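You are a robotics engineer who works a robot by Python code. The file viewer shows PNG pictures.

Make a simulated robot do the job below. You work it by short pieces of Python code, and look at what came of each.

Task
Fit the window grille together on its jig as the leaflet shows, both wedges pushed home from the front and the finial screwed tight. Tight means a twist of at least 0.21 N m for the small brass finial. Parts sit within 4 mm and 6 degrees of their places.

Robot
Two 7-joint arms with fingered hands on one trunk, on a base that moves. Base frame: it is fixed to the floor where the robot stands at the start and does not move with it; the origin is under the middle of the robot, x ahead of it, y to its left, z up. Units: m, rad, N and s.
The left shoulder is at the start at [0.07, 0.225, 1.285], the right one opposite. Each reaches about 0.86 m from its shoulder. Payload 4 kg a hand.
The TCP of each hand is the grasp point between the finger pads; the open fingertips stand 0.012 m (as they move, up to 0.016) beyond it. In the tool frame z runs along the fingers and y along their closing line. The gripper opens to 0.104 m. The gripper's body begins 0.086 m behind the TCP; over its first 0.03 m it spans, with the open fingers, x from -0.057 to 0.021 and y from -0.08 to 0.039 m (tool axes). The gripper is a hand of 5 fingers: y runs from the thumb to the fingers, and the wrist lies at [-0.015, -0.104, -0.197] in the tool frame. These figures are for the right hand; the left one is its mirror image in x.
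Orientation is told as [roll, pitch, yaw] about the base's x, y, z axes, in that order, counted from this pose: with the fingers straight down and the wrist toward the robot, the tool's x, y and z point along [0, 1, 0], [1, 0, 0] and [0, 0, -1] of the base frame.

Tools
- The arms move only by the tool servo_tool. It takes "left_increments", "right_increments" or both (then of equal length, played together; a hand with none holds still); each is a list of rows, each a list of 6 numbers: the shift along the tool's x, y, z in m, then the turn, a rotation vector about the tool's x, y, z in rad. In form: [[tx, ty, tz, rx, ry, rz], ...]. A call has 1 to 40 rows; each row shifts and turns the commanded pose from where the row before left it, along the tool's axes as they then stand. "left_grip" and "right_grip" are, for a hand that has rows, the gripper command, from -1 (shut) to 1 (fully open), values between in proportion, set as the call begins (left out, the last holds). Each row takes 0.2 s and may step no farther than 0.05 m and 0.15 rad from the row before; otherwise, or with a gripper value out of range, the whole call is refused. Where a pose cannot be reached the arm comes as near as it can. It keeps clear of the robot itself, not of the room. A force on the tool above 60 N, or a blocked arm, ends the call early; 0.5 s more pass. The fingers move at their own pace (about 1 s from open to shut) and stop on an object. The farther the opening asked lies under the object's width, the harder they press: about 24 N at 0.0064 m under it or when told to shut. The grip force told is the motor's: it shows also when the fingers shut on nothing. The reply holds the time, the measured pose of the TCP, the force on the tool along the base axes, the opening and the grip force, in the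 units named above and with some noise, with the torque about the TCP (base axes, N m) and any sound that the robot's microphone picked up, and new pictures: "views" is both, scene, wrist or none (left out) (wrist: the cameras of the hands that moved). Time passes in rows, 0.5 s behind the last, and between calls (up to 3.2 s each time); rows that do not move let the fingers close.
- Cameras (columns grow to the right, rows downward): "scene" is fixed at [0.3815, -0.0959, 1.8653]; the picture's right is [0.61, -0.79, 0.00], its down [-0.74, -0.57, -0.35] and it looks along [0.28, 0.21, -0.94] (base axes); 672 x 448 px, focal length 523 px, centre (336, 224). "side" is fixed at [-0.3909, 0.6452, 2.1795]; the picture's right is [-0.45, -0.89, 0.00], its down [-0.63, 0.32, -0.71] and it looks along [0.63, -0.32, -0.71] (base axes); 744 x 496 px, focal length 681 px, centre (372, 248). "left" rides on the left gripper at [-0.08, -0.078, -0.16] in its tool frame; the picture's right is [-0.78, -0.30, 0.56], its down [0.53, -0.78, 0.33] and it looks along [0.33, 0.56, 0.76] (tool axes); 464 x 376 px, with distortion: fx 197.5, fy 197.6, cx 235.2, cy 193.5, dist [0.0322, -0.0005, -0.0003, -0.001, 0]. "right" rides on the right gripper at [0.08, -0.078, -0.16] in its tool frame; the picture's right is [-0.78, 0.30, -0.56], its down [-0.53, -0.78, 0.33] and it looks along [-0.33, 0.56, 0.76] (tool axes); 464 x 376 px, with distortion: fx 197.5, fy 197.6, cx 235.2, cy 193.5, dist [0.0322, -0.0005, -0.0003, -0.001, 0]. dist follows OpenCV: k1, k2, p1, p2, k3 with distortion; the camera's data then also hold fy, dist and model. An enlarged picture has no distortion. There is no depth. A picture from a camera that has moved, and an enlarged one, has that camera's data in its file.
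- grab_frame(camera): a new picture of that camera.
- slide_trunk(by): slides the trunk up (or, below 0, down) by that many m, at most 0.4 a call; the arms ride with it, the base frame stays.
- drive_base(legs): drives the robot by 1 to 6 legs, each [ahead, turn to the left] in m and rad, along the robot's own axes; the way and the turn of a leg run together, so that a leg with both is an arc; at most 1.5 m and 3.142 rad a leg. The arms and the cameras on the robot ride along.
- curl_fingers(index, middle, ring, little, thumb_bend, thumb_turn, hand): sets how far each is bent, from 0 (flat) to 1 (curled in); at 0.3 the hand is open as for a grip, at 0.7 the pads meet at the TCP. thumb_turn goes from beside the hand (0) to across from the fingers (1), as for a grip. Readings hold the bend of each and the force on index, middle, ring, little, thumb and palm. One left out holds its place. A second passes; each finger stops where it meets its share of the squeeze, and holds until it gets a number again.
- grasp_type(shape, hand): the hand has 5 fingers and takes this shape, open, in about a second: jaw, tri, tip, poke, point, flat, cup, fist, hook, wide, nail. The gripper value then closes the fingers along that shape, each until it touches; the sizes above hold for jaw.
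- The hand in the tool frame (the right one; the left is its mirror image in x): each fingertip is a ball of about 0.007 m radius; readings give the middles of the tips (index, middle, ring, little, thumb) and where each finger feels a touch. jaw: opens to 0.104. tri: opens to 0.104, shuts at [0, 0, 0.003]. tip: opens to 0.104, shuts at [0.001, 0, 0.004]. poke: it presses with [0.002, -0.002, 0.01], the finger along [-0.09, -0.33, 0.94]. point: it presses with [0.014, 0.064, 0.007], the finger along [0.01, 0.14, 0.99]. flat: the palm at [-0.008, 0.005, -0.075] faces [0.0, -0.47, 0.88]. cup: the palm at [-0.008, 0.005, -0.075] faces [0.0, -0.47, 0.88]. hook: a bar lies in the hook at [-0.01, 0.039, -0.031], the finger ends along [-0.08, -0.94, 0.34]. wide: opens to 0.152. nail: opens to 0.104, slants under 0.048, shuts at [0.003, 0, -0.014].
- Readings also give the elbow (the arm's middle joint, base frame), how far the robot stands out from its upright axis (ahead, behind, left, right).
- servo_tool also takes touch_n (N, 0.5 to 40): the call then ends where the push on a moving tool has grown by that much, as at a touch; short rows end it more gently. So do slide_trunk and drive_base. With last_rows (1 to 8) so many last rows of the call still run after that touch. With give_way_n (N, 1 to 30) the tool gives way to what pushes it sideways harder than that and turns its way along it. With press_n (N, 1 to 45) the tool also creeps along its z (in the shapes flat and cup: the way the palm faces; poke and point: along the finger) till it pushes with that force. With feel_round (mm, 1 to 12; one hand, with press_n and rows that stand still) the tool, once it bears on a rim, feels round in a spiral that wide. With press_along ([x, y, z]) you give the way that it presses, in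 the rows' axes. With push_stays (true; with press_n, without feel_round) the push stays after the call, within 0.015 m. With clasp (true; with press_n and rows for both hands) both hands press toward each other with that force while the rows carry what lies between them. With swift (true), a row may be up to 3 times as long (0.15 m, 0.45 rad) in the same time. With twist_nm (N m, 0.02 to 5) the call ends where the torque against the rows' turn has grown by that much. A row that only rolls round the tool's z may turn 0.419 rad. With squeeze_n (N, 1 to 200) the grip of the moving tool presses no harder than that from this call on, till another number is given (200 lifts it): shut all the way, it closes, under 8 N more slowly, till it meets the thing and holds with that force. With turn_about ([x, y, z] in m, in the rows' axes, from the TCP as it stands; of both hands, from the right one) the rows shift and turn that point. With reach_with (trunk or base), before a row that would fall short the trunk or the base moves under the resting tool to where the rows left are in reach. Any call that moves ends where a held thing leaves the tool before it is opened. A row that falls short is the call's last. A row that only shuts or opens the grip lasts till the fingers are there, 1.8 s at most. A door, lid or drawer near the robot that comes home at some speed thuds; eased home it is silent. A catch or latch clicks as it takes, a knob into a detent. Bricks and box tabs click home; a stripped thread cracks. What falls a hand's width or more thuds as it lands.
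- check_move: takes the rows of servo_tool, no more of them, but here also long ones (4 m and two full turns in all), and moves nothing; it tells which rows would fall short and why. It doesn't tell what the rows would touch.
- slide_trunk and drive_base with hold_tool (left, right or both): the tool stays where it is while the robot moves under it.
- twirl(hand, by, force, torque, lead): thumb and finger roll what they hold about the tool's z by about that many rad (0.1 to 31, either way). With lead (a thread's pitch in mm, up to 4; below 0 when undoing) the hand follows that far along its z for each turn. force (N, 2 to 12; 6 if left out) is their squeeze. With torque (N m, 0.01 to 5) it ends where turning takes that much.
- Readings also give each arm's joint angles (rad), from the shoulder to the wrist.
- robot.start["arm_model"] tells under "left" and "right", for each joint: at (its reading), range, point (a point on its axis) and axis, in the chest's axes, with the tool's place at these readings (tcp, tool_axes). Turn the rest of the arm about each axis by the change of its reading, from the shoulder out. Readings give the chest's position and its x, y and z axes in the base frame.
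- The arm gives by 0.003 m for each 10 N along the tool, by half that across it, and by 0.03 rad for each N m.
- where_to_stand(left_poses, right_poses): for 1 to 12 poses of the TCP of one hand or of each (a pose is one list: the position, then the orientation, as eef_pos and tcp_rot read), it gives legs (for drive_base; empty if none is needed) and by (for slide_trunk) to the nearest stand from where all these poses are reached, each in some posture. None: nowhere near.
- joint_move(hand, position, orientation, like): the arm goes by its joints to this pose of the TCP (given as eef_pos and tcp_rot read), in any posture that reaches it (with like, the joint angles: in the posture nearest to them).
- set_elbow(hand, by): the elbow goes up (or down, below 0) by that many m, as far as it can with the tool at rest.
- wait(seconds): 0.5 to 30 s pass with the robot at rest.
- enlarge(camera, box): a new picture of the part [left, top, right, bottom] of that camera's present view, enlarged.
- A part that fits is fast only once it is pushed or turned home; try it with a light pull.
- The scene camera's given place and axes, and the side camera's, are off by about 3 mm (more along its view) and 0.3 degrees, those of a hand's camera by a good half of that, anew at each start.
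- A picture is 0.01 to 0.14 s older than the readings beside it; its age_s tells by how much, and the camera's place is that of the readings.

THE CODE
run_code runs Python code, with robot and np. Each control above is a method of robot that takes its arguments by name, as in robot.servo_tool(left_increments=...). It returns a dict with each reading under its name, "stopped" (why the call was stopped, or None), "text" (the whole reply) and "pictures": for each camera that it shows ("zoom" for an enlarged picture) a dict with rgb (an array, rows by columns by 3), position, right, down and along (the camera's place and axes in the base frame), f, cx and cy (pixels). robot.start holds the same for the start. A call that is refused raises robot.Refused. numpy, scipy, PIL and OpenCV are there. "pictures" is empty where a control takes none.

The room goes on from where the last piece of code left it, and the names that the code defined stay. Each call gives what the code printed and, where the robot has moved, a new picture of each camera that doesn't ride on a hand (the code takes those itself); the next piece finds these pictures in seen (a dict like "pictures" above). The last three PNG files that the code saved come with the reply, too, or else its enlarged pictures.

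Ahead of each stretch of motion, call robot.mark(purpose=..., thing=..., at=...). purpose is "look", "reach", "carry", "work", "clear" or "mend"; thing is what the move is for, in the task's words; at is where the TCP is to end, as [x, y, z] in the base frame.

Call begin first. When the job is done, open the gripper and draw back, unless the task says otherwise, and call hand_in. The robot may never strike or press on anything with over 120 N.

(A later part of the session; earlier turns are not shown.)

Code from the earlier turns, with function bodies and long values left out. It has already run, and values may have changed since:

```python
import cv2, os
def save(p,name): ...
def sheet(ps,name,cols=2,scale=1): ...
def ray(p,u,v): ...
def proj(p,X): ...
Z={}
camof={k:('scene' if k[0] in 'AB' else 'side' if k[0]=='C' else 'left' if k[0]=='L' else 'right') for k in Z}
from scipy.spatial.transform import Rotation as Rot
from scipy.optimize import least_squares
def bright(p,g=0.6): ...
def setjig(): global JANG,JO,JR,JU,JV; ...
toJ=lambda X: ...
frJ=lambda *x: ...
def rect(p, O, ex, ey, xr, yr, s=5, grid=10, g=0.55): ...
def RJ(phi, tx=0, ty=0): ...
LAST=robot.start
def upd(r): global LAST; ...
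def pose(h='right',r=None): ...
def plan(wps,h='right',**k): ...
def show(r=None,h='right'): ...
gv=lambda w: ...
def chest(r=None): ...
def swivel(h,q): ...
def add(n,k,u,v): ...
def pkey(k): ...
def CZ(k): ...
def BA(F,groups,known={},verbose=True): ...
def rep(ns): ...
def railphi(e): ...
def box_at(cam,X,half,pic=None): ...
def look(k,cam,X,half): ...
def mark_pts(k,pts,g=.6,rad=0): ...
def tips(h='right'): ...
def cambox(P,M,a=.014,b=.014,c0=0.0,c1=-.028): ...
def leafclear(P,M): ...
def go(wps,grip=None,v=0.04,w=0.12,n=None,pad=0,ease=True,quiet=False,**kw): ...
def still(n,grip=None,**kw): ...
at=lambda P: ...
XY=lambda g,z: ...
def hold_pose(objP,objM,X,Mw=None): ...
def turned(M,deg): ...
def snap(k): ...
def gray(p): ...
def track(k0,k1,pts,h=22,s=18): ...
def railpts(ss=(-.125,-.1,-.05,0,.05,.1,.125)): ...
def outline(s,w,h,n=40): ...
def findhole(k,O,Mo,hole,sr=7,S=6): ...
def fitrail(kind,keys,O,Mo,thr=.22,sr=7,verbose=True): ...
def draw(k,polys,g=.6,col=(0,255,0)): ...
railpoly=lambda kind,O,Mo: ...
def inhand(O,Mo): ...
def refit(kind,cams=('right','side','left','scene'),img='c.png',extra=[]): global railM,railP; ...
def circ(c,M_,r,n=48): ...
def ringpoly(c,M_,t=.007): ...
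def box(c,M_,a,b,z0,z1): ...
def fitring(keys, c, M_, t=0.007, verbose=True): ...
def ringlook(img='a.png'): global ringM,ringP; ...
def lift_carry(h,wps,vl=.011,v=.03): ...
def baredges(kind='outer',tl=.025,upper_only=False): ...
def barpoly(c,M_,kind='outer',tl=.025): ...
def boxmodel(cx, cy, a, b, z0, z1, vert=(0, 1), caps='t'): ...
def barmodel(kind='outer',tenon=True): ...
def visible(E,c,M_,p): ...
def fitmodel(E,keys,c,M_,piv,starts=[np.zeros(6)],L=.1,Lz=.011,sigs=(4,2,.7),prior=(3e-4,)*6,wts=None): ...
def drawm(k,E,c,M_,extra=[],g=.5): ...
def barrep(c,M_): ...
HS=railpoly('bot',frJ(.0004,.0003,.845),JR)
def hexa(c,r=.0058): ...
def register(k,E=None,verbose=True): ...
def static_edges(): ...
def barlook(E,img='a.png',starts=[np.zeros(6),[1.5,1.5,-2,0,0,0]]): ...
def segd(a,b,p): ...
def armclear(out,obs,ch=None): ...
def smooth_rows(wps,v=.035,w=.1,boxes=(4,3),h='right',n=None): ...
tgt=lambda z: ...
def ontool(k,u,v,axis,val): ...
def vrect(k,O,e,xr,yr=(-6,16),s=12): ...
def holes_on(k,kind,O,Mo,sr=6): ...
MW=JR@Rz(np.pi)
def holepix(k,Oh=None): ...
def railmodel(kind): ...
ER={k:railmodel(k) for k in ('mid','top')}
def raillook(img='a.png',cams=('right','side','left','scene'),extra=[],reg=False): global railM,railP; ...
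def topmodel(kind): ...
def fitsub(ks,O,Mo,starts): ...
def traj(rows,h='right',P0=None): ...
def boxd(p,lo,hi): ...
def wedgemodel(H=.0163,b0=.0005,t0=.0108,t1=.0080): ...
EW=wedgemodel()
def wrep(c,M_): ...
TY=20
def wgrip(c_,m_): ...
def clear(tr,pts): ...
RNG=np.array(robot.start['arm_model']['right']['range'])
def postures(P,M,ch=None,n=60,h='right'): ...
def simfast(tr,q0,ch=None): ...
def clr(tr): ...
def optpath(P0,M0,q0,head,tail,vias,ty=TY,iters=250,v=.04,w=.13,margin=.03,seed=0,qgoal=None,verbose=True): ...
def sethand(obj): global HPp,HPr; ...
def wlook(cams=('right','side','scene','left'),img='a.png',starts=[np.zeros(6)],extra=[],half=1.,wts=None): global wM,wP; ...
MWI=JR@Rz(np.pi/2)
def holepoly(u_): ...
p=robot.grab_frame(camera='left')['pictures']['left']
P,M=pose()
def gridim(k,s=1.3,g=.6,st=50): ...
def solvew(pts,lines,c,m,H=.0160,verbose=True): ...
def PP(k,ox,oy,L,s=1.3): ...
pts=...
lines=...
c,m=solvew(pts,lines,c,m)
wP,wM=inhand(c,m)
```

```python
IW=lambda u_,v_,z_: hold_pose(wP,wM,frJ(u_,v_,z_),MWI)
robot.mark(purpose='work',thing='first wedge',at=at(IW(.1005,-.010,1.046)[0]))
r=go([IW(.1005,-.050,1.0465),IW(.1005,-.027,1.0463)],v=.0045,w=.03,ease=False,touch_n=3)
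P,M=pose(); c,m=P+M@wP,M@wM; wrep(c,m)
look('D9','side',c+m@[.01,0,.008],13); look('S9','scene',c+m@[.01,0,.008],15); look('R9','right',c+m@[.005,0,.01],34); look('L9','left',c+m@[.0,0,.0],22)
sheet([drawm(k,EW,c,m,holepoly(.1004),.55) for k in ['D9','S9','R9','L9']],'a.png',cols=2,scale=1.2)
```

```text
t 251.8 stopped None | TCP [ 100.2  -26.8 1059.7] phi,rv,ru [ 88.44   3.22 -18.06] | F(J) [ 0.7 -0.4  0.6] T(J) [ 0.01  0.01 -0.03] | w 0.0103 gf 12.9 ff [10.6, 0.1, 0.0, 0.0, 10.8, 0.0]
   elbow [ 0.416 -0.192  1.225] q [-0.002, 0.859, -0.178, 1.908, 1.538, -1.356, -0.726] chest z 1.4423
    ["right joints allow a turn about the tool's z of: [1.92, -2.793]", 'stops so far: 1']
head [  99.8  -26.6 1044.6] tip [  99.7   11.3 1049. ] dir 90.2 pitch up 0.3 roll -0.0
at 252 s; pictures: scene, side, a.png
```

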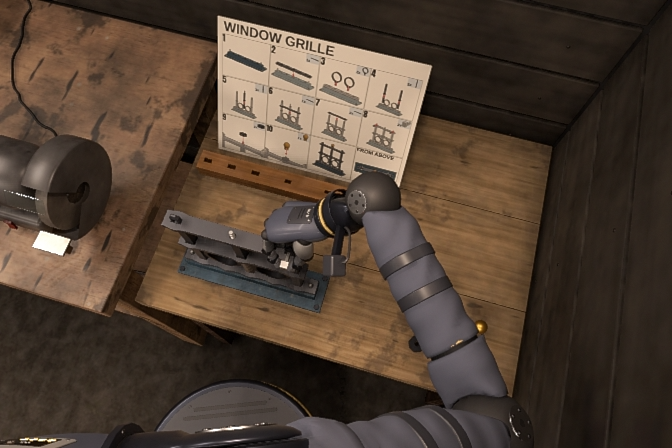

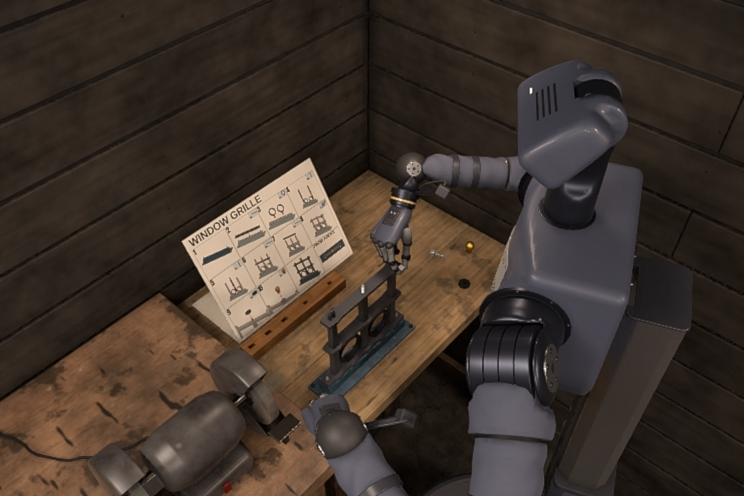

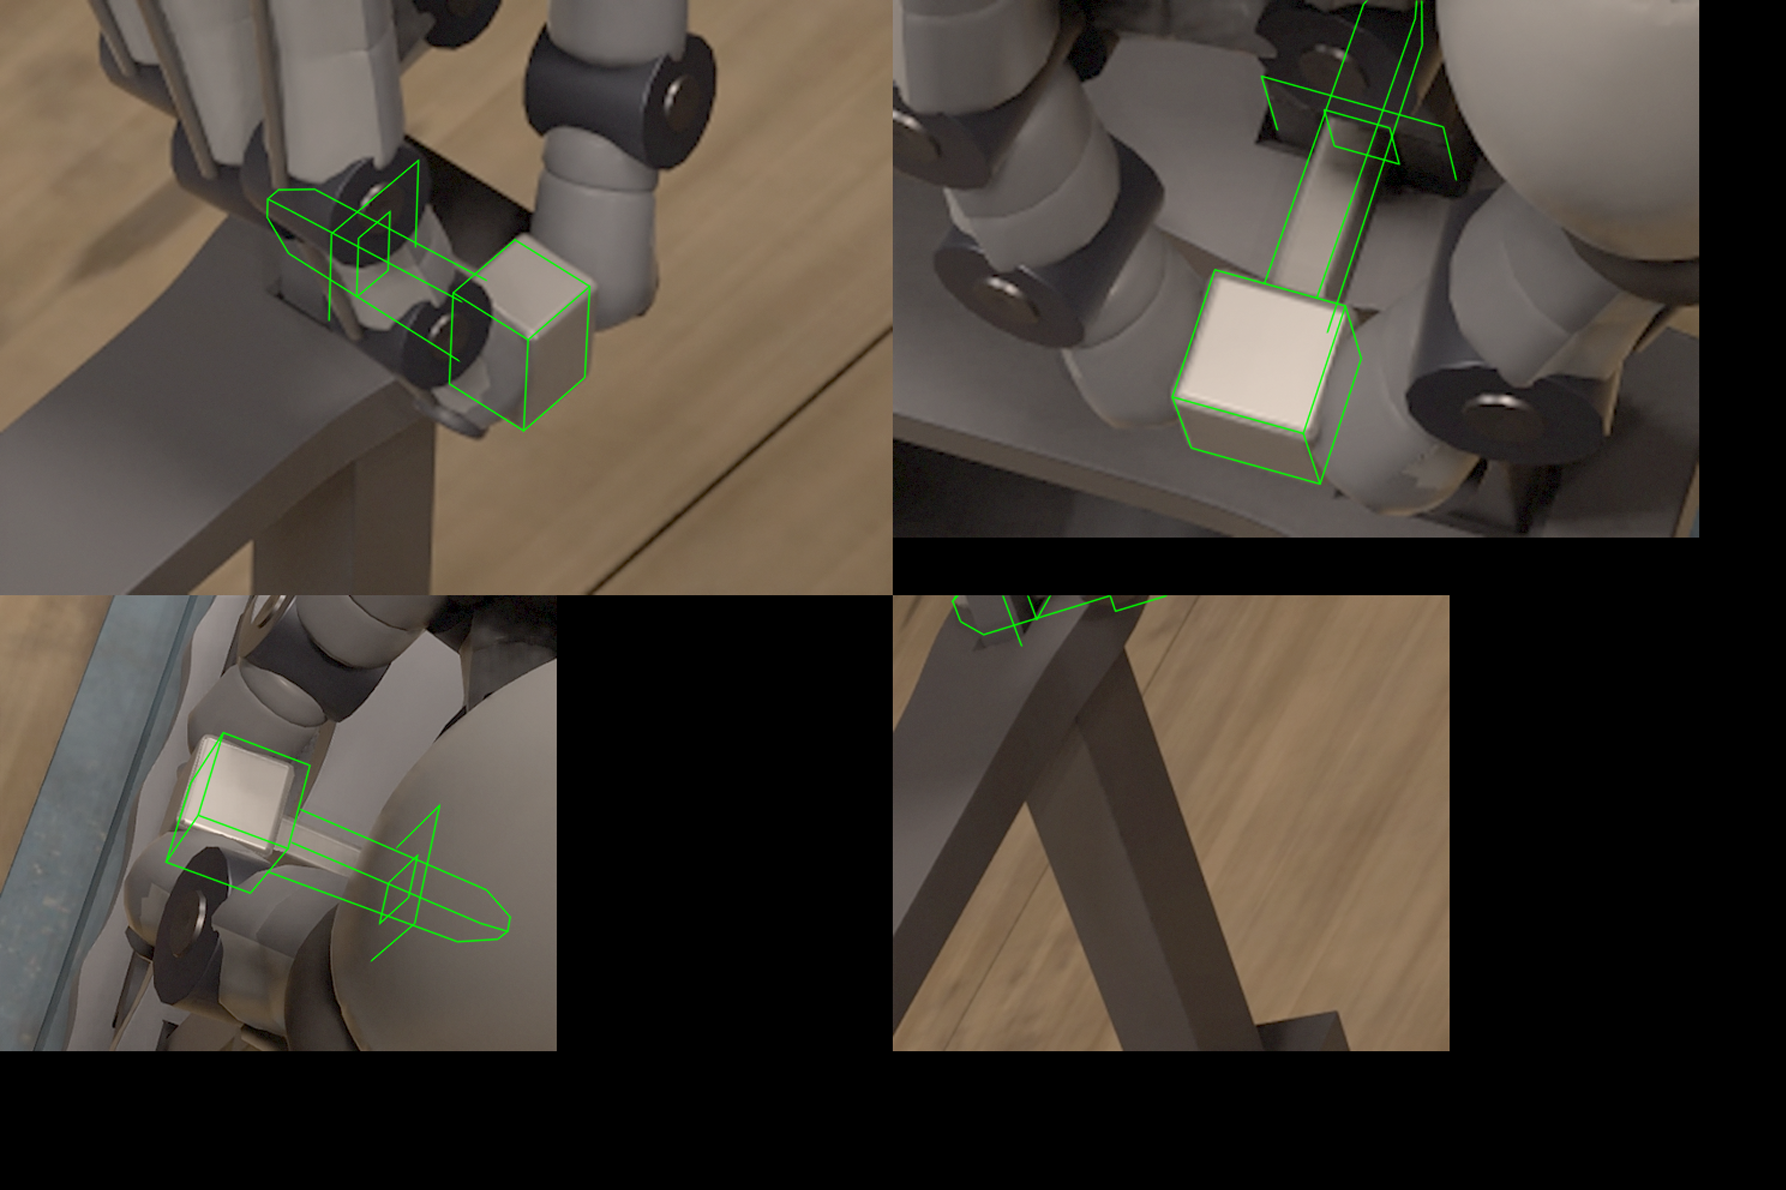

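```python
P,M=pose()
r=go([(P+JR@[0,.003,.0008],M),(P+JR@[0,.0205,.0008],M)],v=.002,ease=False,touch_n=10); print(r.get('right_touch'))
P,M=pose(); c,m=P+M@wP,M@wM; wrep(c,m)
look('D9','side',c+m@[.01,0,.008],13); look('S9','scene',c+m@[.005,0,.008],12); look('R9','right',c+m@[.005,0,.01],34); look('D5','side',frJ(0,0,.95),90)
sheet([drawm(k,EW,c,m,holepoly(.1004),.55) for k in ['D9','S9','R9']]+[bright(Z['D5'])],'a.png',cols=2,scale=1.2)
```

```text
t 254.3 stopped None | TCP [ 100.1   -6.5 1060.9] phi,rv,ru [ 88.44   3.22 -18.06] | F(J) [-1.  -0.6 -1.2] T(J) [-0.01  0.02  0.02] | w 0.0103 gf 12.6 ff [10.3, 0.1, 0.1, 0.0, 10.6, 0.1]
   elbow [ 0.406 -0.18   1.221] q [0.066, 0.846, -0.199, 1.84, 1.548, -1.386, -0.749] chest z 1.4422
    ["right joints allow a turn about the tool's z of: [1.92, -2.618]", 'stops so far: 1']
[[0.001, 0.0058, 0.0023], None, None, None, [-0.0004, -0.007, 0.003]]
head [  99.7   -6.3 1045.8] tip [  99.6   31.7 1050.2] dir 90.2 pitch up 0.3 roll -0.0
at 254 s; pictures: scene, side, a.png
```

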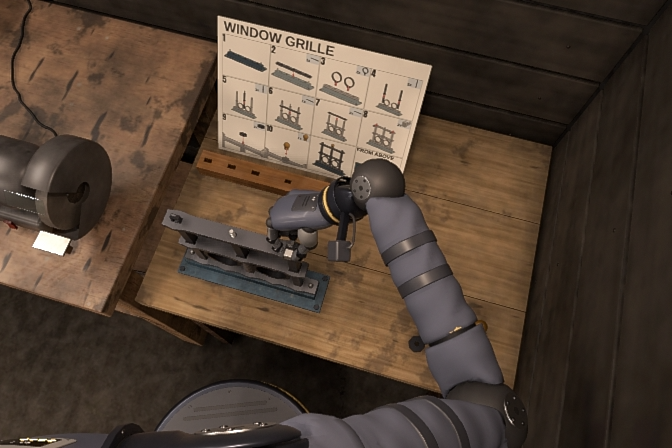

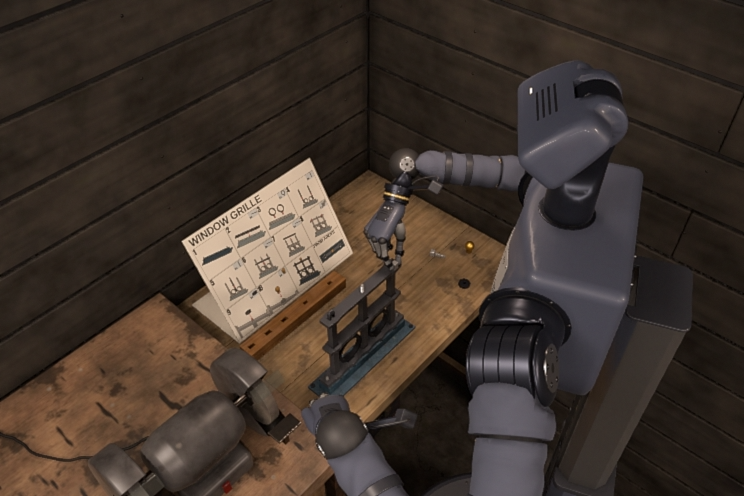

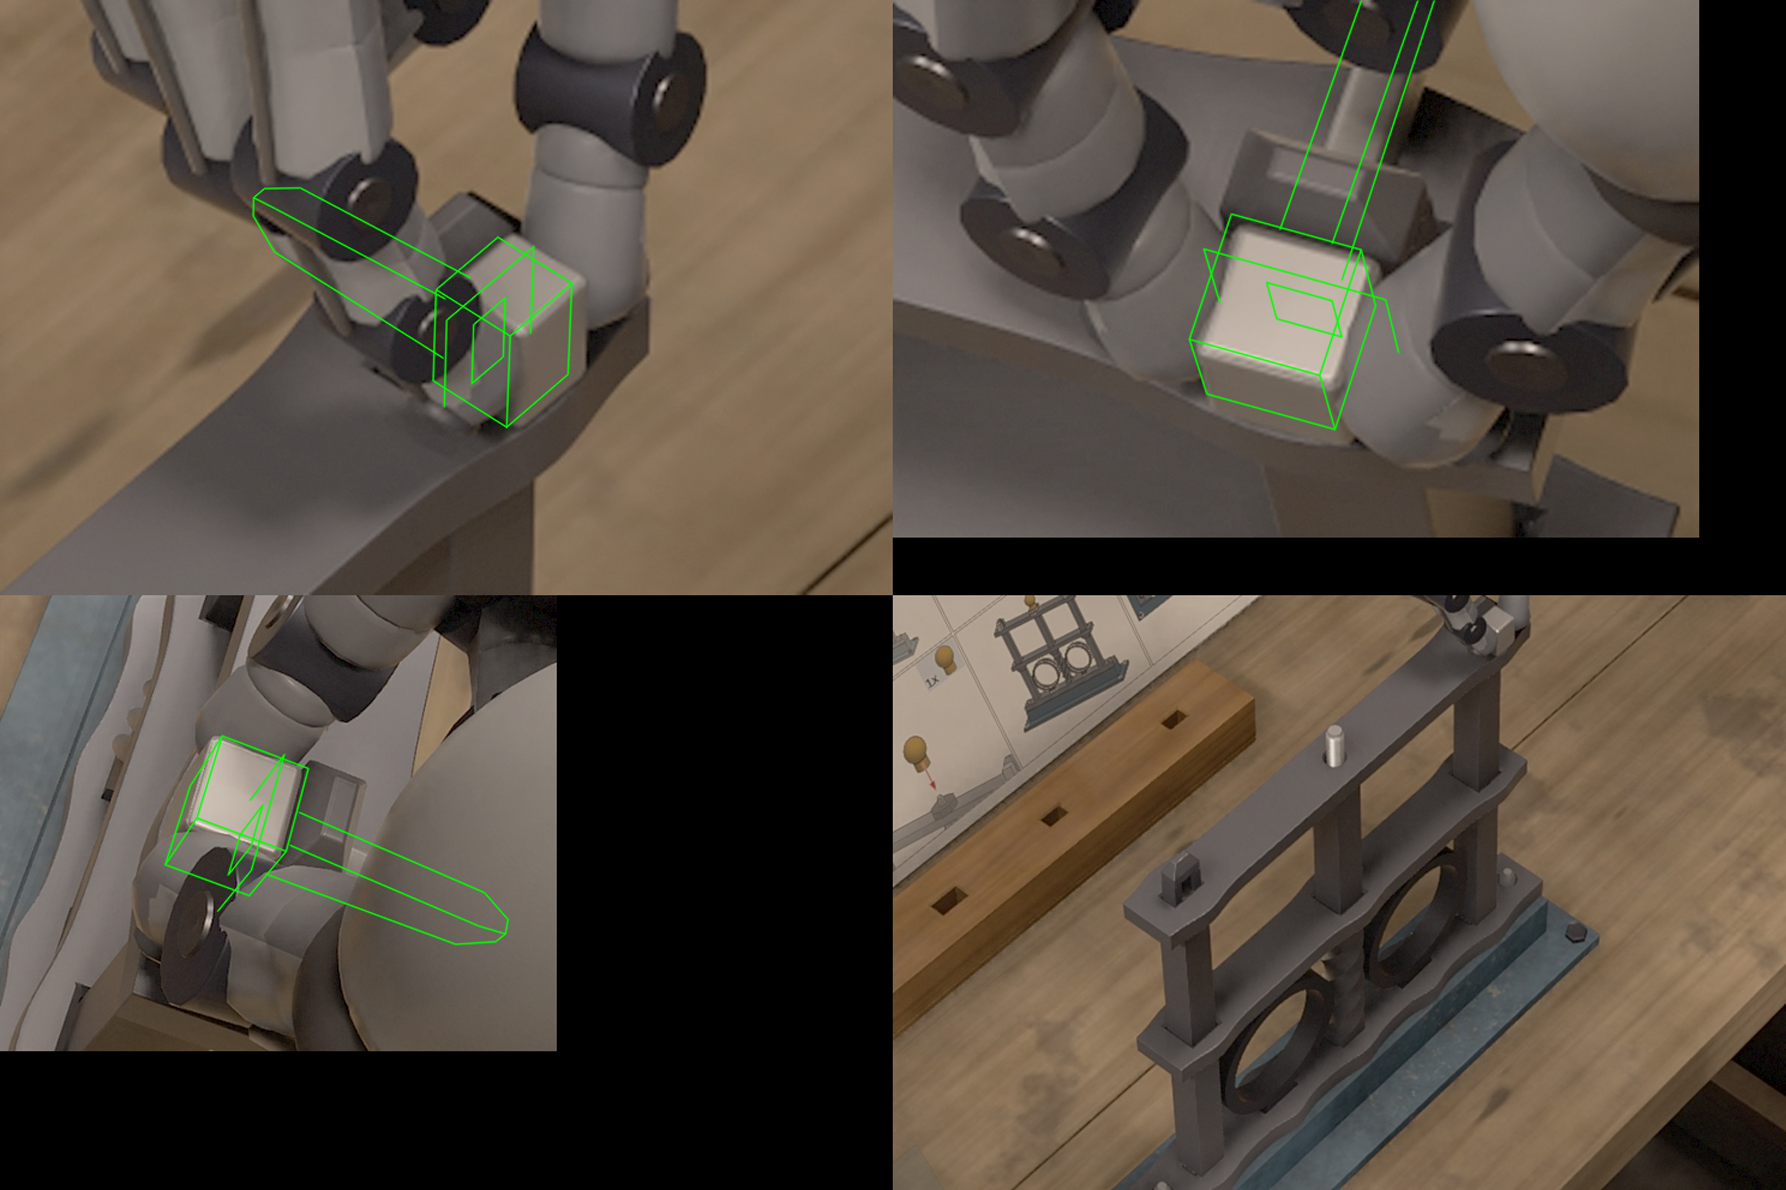

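```python
look('S9','scene',frJ(.1,0,1.06),9); look('R9','right',frJ(.1,0,1.06),20); look('D9','side',frJ(.1,0,1.06),8)
sheet([rect(CZ(k),frJ(.1004,0,z),JU,JV,(-16,16),(-18,16),s=14,grid=5,g=.5) for k,z in (('S9',1.0613),('S9',1.0665),('R9',1.0613),('R9',1.0665))],'a.png',cols=4)
O=frJ(.0004,.003,1.045); look('D5','side',O,66); look('S5','scene',O,85)
O,Mo=fitsub(['D5','S5'],O,MW.copy(),[np.zeros(6),[0,0,0,0,0,2]])
sheet([drawm(k,ER['top'],O,Mo,[],.5) for k in ['D5','S5']],'b.png')
```

```text
['D5', 'S5'] -1.22 world [  -0.1    2.1 1044.8] in hand [-10.4  99.7  18.3] holes [-100.1    1.  1045. ] [  99.9    3.2 1044.7] roll -1.4
at 254 s; pictures: a.png, b.png
```

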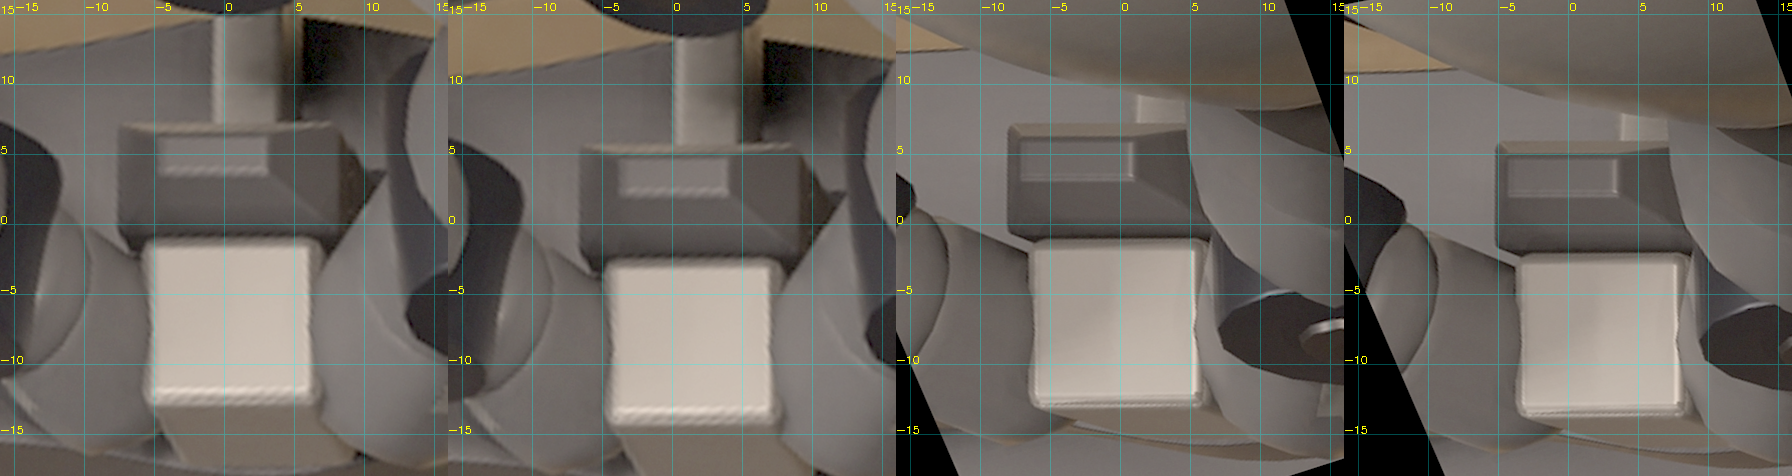

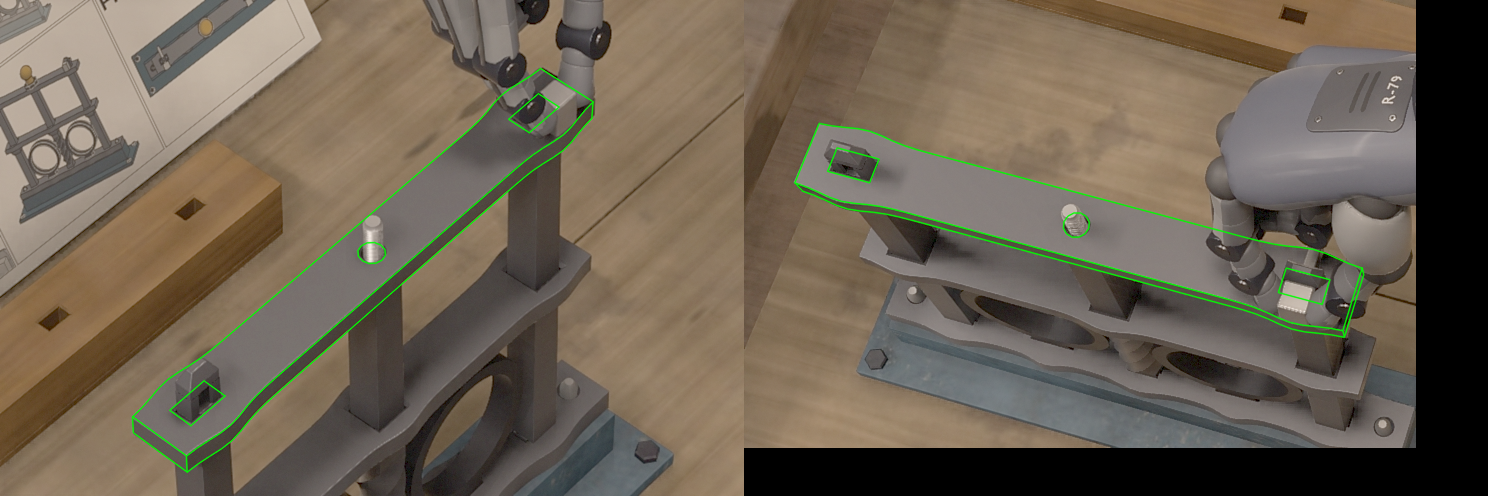

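```python
P,M=pose(); Pw0=P.copy()
r=go([(P+JR@[0,.008,0],M)],v=.001,ease=False,touch_n=9); print(r.get('right_touch'))
look('S9','scene',frJ(.1,0.004,1.06),9); look('R9','right',frJ(.1,0.004,1.06),20)
sheet([rect(CZ(k),frJ(.1004,0,z),JU,JV,(-16,16),(-14,20),s=14,grid=5,g=.5) for k,z in (('S9',1.0613),('S9',1.0665),('R9',1.0613),('R9',1.0665))],'a.png',cols=4)
O=frJ(.0004,.005,1.045); look('D5','side',O,66); look('S5','scene',O,85); look('L5','left',frJ(0,0,.87),60)
O,Mo=fitsub(['D5','S5'],O,MW.copy(),[np.zeros(6),[0,0,0,0,0,2]])
sheet([drawm(k,ER['top'],O,Mo,HS,.5) for k in ['D5','S5','L5']],'b.png',cols=3,scale=.85)
```

```text
t 256.4 stopped None | TCP [ 100.6    2.3 1060.2] phi,rv,ru [ 88.44   3.22 -17.95] | F(J) [-0.3 -1.3 -0.1] T(J) [-0.04 -0.01  0.02] | w 0.0103 gf 12.8 ff [10.7, 0.1, 0.1, 0.1, 10.7, 0.1]
   elbow [ 0.407 -0.172  1.223] q [0.096, 0.84, -0.209, 1.808, 1.55, -1.396, -0.759] chest z 1.4423
    ["right joints allow a turn about the tool's z of: [1.92, -2.618]", 'stops so far: 1']
[[0.0012, 0.0061, 0.0021], None, None, None, [0.0001, -0.0065, 0.0034]]
['D5', 'S5'] -1.15 world [  -0.5    7.  1046.4] in hand [ -6.1 100.5  17.3] holes [-100.5    4.5 1046.1] [  99.5    9.6 1046.7] roll 0.2
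at 256 s; pictures: scene, side, a.png, b.png
```

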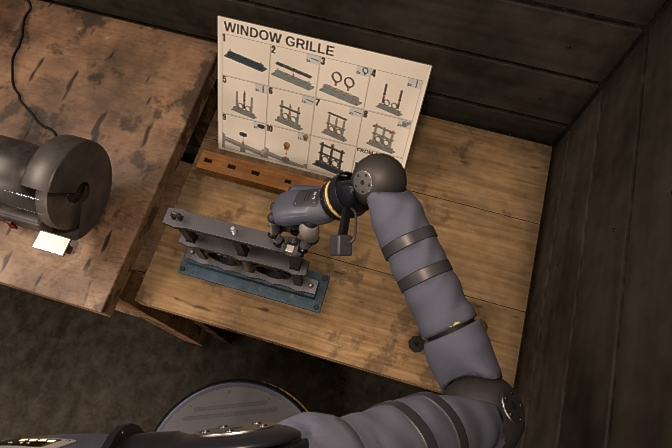

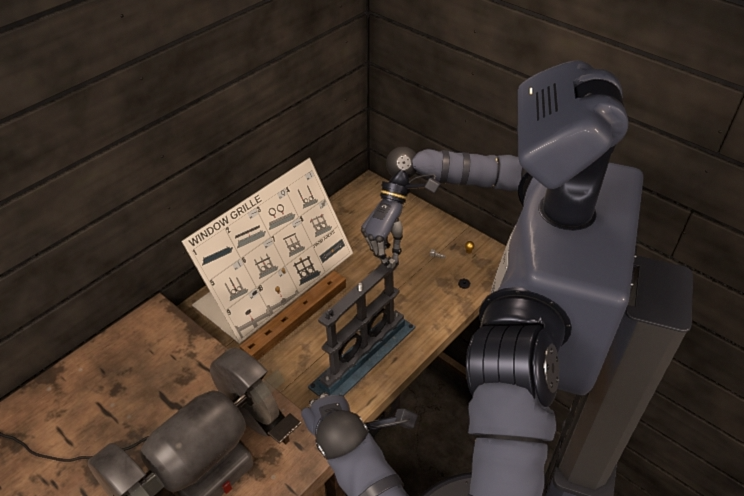

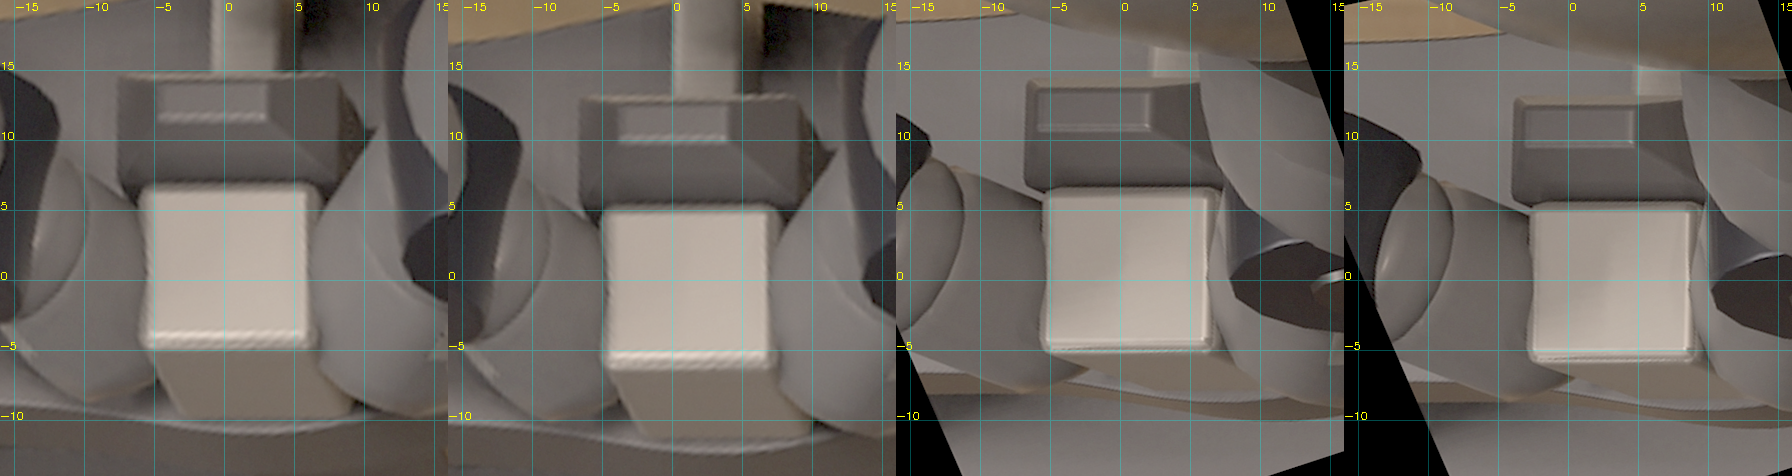

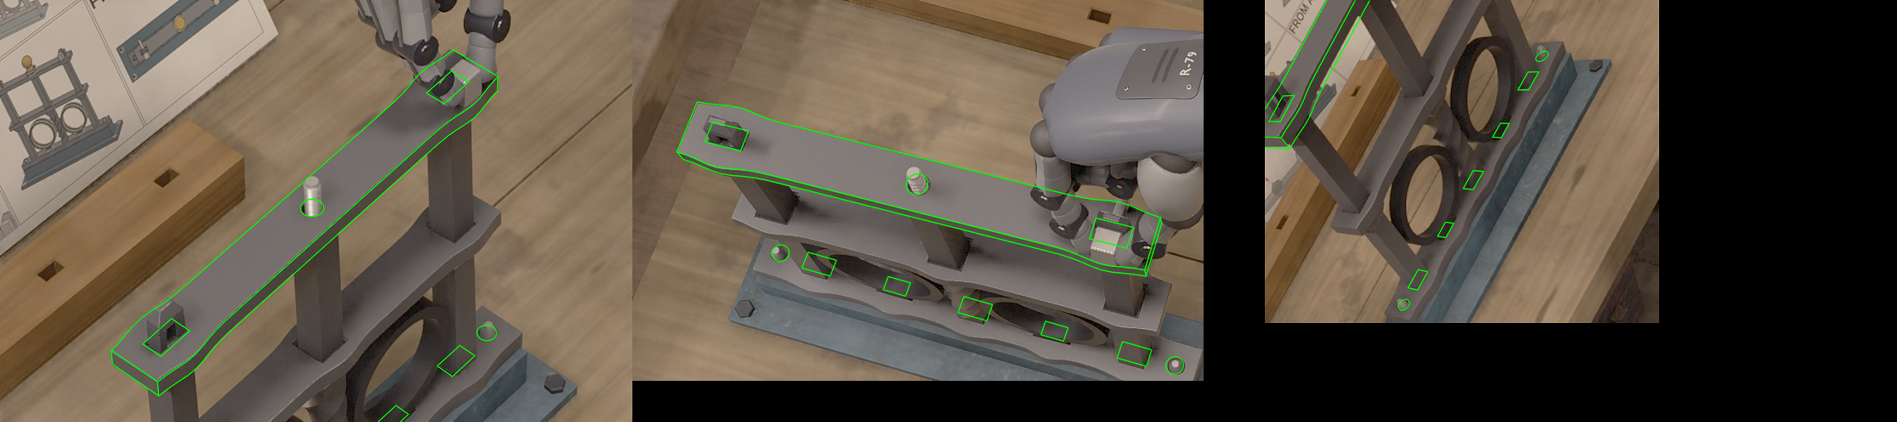

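```python
P,M=pose()
r=go([(P+JR@[0,-.0142,0],M)],v=.002,ease=False,touch_n=5,pad=2); print(r.get('right_touch'))
def gapview(u_,v_=0,cams=('scene','right'),img='a.png'):
    ims=[]
    for cam in cams:
        k={'scene':'S9','right':'R9','side':'D9','left':'L9'}[cam]; look(k,cam,frJ(u_,v_,1.06),20 if cam=='right' else 9)
        ims+=[rect(CZ(k),frJ(u_,0,z),JU,JV,(-16,16),(-22,14),s=14,grid=5,g=.5) for z in (1.0613,1.0665)]
    sheet(ims,img,cols=4)
gapview(.1004,-.003)
O=frJ(.0004,0,1.045); look('D5','side',O,66); look('S5','scene',O,85)
O,Mo=fitsub(['D5','S5'],O,MW.copy(),[np.zeros(6),[0,0,0,0,0,2],[0,0,0,0,0,-2]])
sheet([drawm(k,ER['top'],O,Mo,HS,.5) for k in ['D5','S5']],'b.png')
```

```text
t 258.6 stopped None | TCP [ 101.3  -11.  1061. ] phi,rv,ru [ 88.44   3.22 -17.95] | F(J) [-0.1 -0.1 -2. ] T(J) [0.   0.01 0.  ] | w 0.0102 gf 13.4 ff [10.6, 0.1, 0.0, 0.0, 10.3, 0.0]
   elbow [ 0.411 -0.184  1.222] q [0.045, 0.853, -0.192, 1.861, 1.546, -1.375, -0.742] chest z 1.4428
    ["right joints allow a turn about the tool's z of: [1.92, -2.618]", 'stops so far: 1']
[[0.0009, 0.0062, 0.0025], None, None, None, [0.0005, -0.0075, 0.0022]]
['D5', 'S5'] -1.2 world [  -0.1   -0.2 1044.9] in hand [-12.4 101.   17.7] holes [-100.1   -0.3 1044.9] [  99.9   -0.2 1044.9] roll -1.7
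at 259 s; pictures: scene, side, a.png, b.png
```

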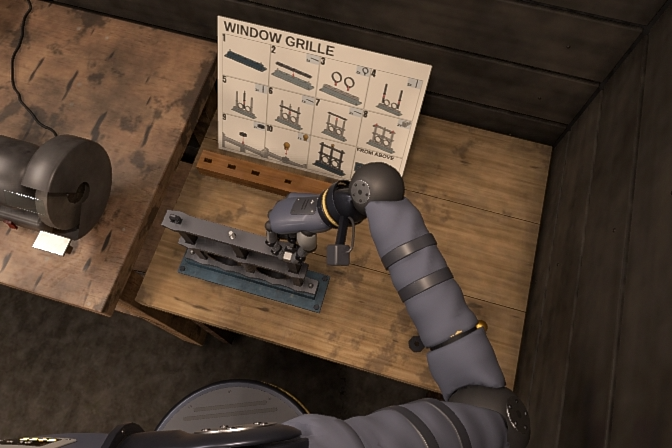

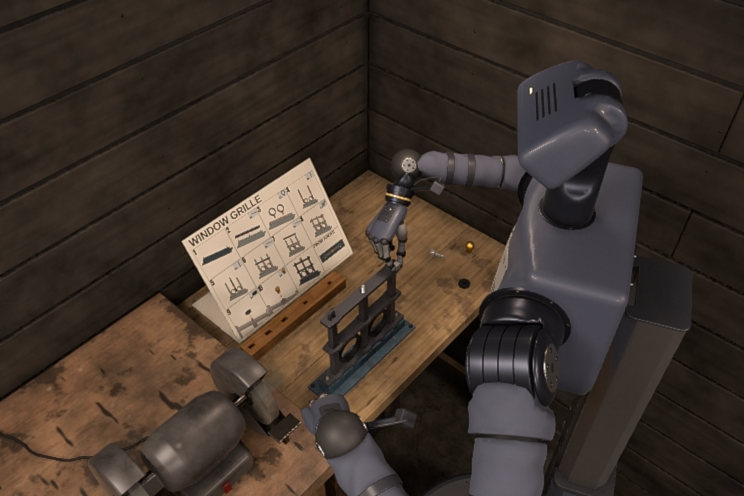

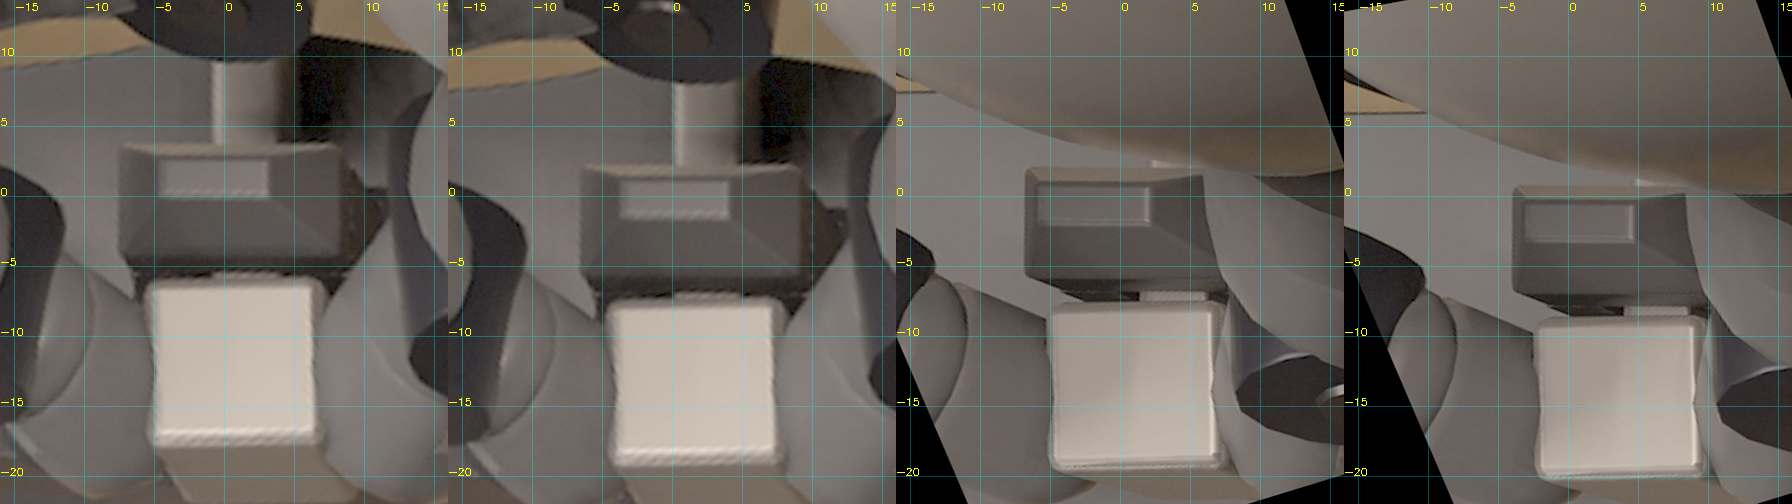

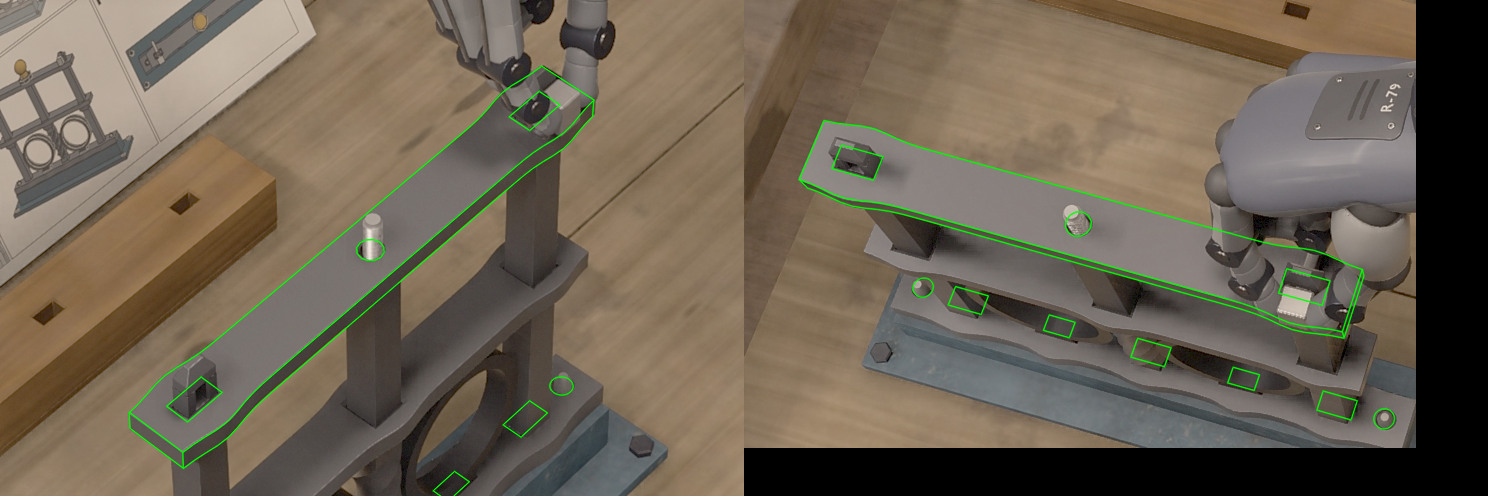

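```python
def sqpose(u_,ty):
    Ms=RJ(0,-14,0); Ms=JR@Rot.from_euler('y',ty,degrees=True).as_matrix()@JR.T@Ms
    mid=frJ(u_,-.0065,1.060); return mid-Ms@np.array([.0005,-.001,.0032]),Ms
P,M=pose(); q0=np.array(LAST['right_joint angles'])
for ty in (10,0,-10):
    S,MS=sqpose(.1005,ty)
    wps=[(P+[0,0,.022],M),(S+JR@[0,.004,.032],RJ(45,-5,ty+5)),(S+[0,0,.024],MS),(S,MS)]
    rows=plan(wps,v=.02,w=.135); Q,E,er=simfast(traj(rows),q0); d,X=clr(traj(rows))
    print(ty,len(rows),er.max().round(4),np.minimum(Q-RNG[:,0],RNG[:,1]-Q).min(0).round(2),E[:,0,0].max().round(3),Q[-1].round(2),'idx/th',toJ(S+MS@[.0008,.0155,.0042]),toJ(S+MS@[0,-.0175,.002]))
```

```text
10 17 0.0001 [0.64 0.54 2.38 0.04 1.29 0.61 2.27] 0.443 [-0.51  0.14 -0.02  2.4  -0.22 -1.04  0.63] idx/th [0.1007 0.0098 1.063 ] [ 0.1005 -0.0228  1.0571]
0 17 0.0001 [0.71 0.59 2.38 0.03 1.29 0.61 2.27] 0.444 [-0.44  0.19 -0.16  2.39 -0.42 -1.2   0.65] idx/th [0.1002 0.0098 1.063 ] [ 0.101  -0.0228  1.0572]
-10 17 0.0001 [0.79 0.61 2.27 0.04 1.29 0.58 2.27] 0.444 [-0.36  0.22 -0.3   2.36 -0.59 -1.35  0.63] idx/th [0.0997 0.0098 1.0629] [ 0.1015 -0.0228  1.0573]
at 259 s; pictures: none, as the robot has not moved
```

```python
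S,MS=sqpose(.1005,0)
robot.mark(purpose='reach',thing='first wedge',at=at(S))
r=upd(robot.servo_tool(right_increments=[[0.]*6]*2,right_grip=gv(.034)))
P,M=pose()
wps=[(P+[0,0,.020],M),(S+JR@[0,.006,.026],RJ(45,-3,6)),(S+JR@[0,.002,.02],RJ(3,-9,0)),(S+[0,0,.001],MS)]
rows=plan(wps,v=.012,w=.135); Q,E,er=simfast(traj(rows),LAST['right_joint angles']); print(len(rows),er.max().round(4),np.minimum(Q-RNG[:,0],RNG[:,1]-Q).min(0).round(2),E[:,0,0].max().round(3))
r=upd(robot.servo_tool(right_increments=rows)); show(r); print([(toJ(t)*1000).round(1) for t in tips()])
X=frJ(.1,-.004,1.058); look('D9','side',X,16); look('R9','right',X,36); look('S9','scene',X,18)
sheet([bright(Z[k],.55) for k in ['D9','R9','S9']],'a.png',cols=3,scale=.88)
```

```text
17 0.0 [0.73 0.68 2.35 0.06 1.3  0.61 2.26] 0.442
t 264.3 stopped None | TCP [  98.    -8.1 1065.4] phi,rv,ru [-0.03  0.11 13.92] | F(J) [-0.4 -0.1 -0.5] T(J) [0.02 0.   0.01] | w 0.0349 gf 0.0 ff [0.0, 0.0, 0.0, 0.0, 0.0, 0.0]
   elbow [ 0.311 -0.377  1.145] q [-0.428, 0.255, -0.208, 2.403, -0.429, -1.241, 0.724] chest z 1.4425
    ["right joints allow a turn about the tool's z of: [0.524, -5.585]", 'stops so far: 1']
[array([  98.7,   16.5, 1066.8]), array([ 105.8,  -23.4, 1111.7]), array([ 123.5,  -29.3, 1117.2]), array([ 134.5,  -31.4, 1123.4]), array([  97.7,  -31.5, 1056.7])]
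at 264 s; pictures: scene, side, a.png
```

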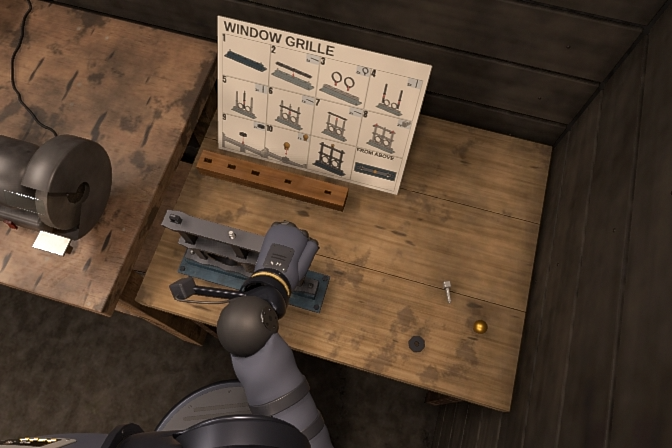

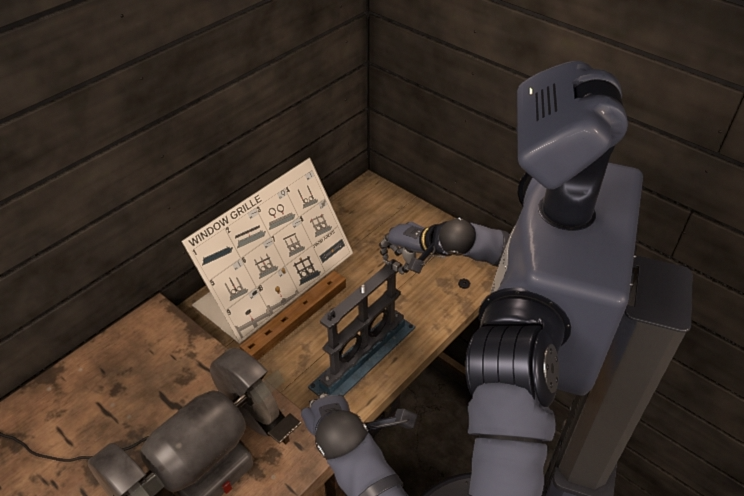

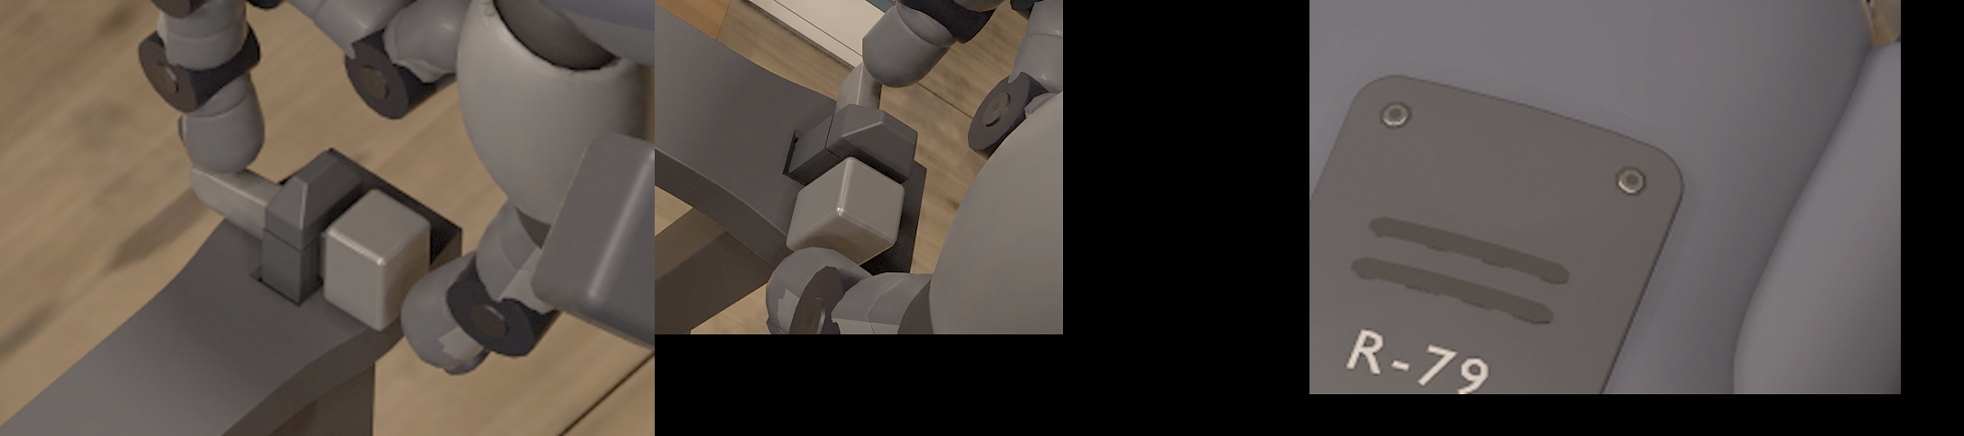

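```python
c=frJ(.1005,-.0113,1.0453); m=MWI.copy()
cR,mR,f=fitmodel(EW,['R9'],c,m,[0,0,.011],L=.03,Lz=.03,sigs=(8,4,1.5),starts=[np.zeros(6),[0,2,0,0,0,0],[0,-2,0,0,0,0]],prior=(1e-3,1e-3,10,1,1,1e-2)); wrep(cR,mR)
cD,mD,f=fitmodel(EW,['D9'],c,m,[0,0,.011],L=.03,Lz=.03,sigs=(8,4,1.5),prior=(1e-3,1e-3,10,1,1,1e-2)); wrep(cD,mD)
T5=tips(); 
sheet([draw(k,[cc+e@mm.T for e in visible(EW,cc,mm,CZ(k))]+[circ(T5[i],np.linalg.svd((CZ(k)['position']-T5[i])[None])[2][[1,2,0]].T,.007) for i in (0,4)],.55) for k,cc,mm in (('D9',cD,mD),('R9',cR,mR))],'a.png',scale=1.3)
```

```text
head [ 102.7  -11.  1045.3] tip [ 101.1   26.9 1049.5] dir 92.4 pitch up -0.0 roll 0.0
head [ 101.   -13.  1045.3] tip [ 100.    25.  1049.5] dir 91.5 pitch up 0.0 roll 0.0
at 264 s; pictures: a.png
```

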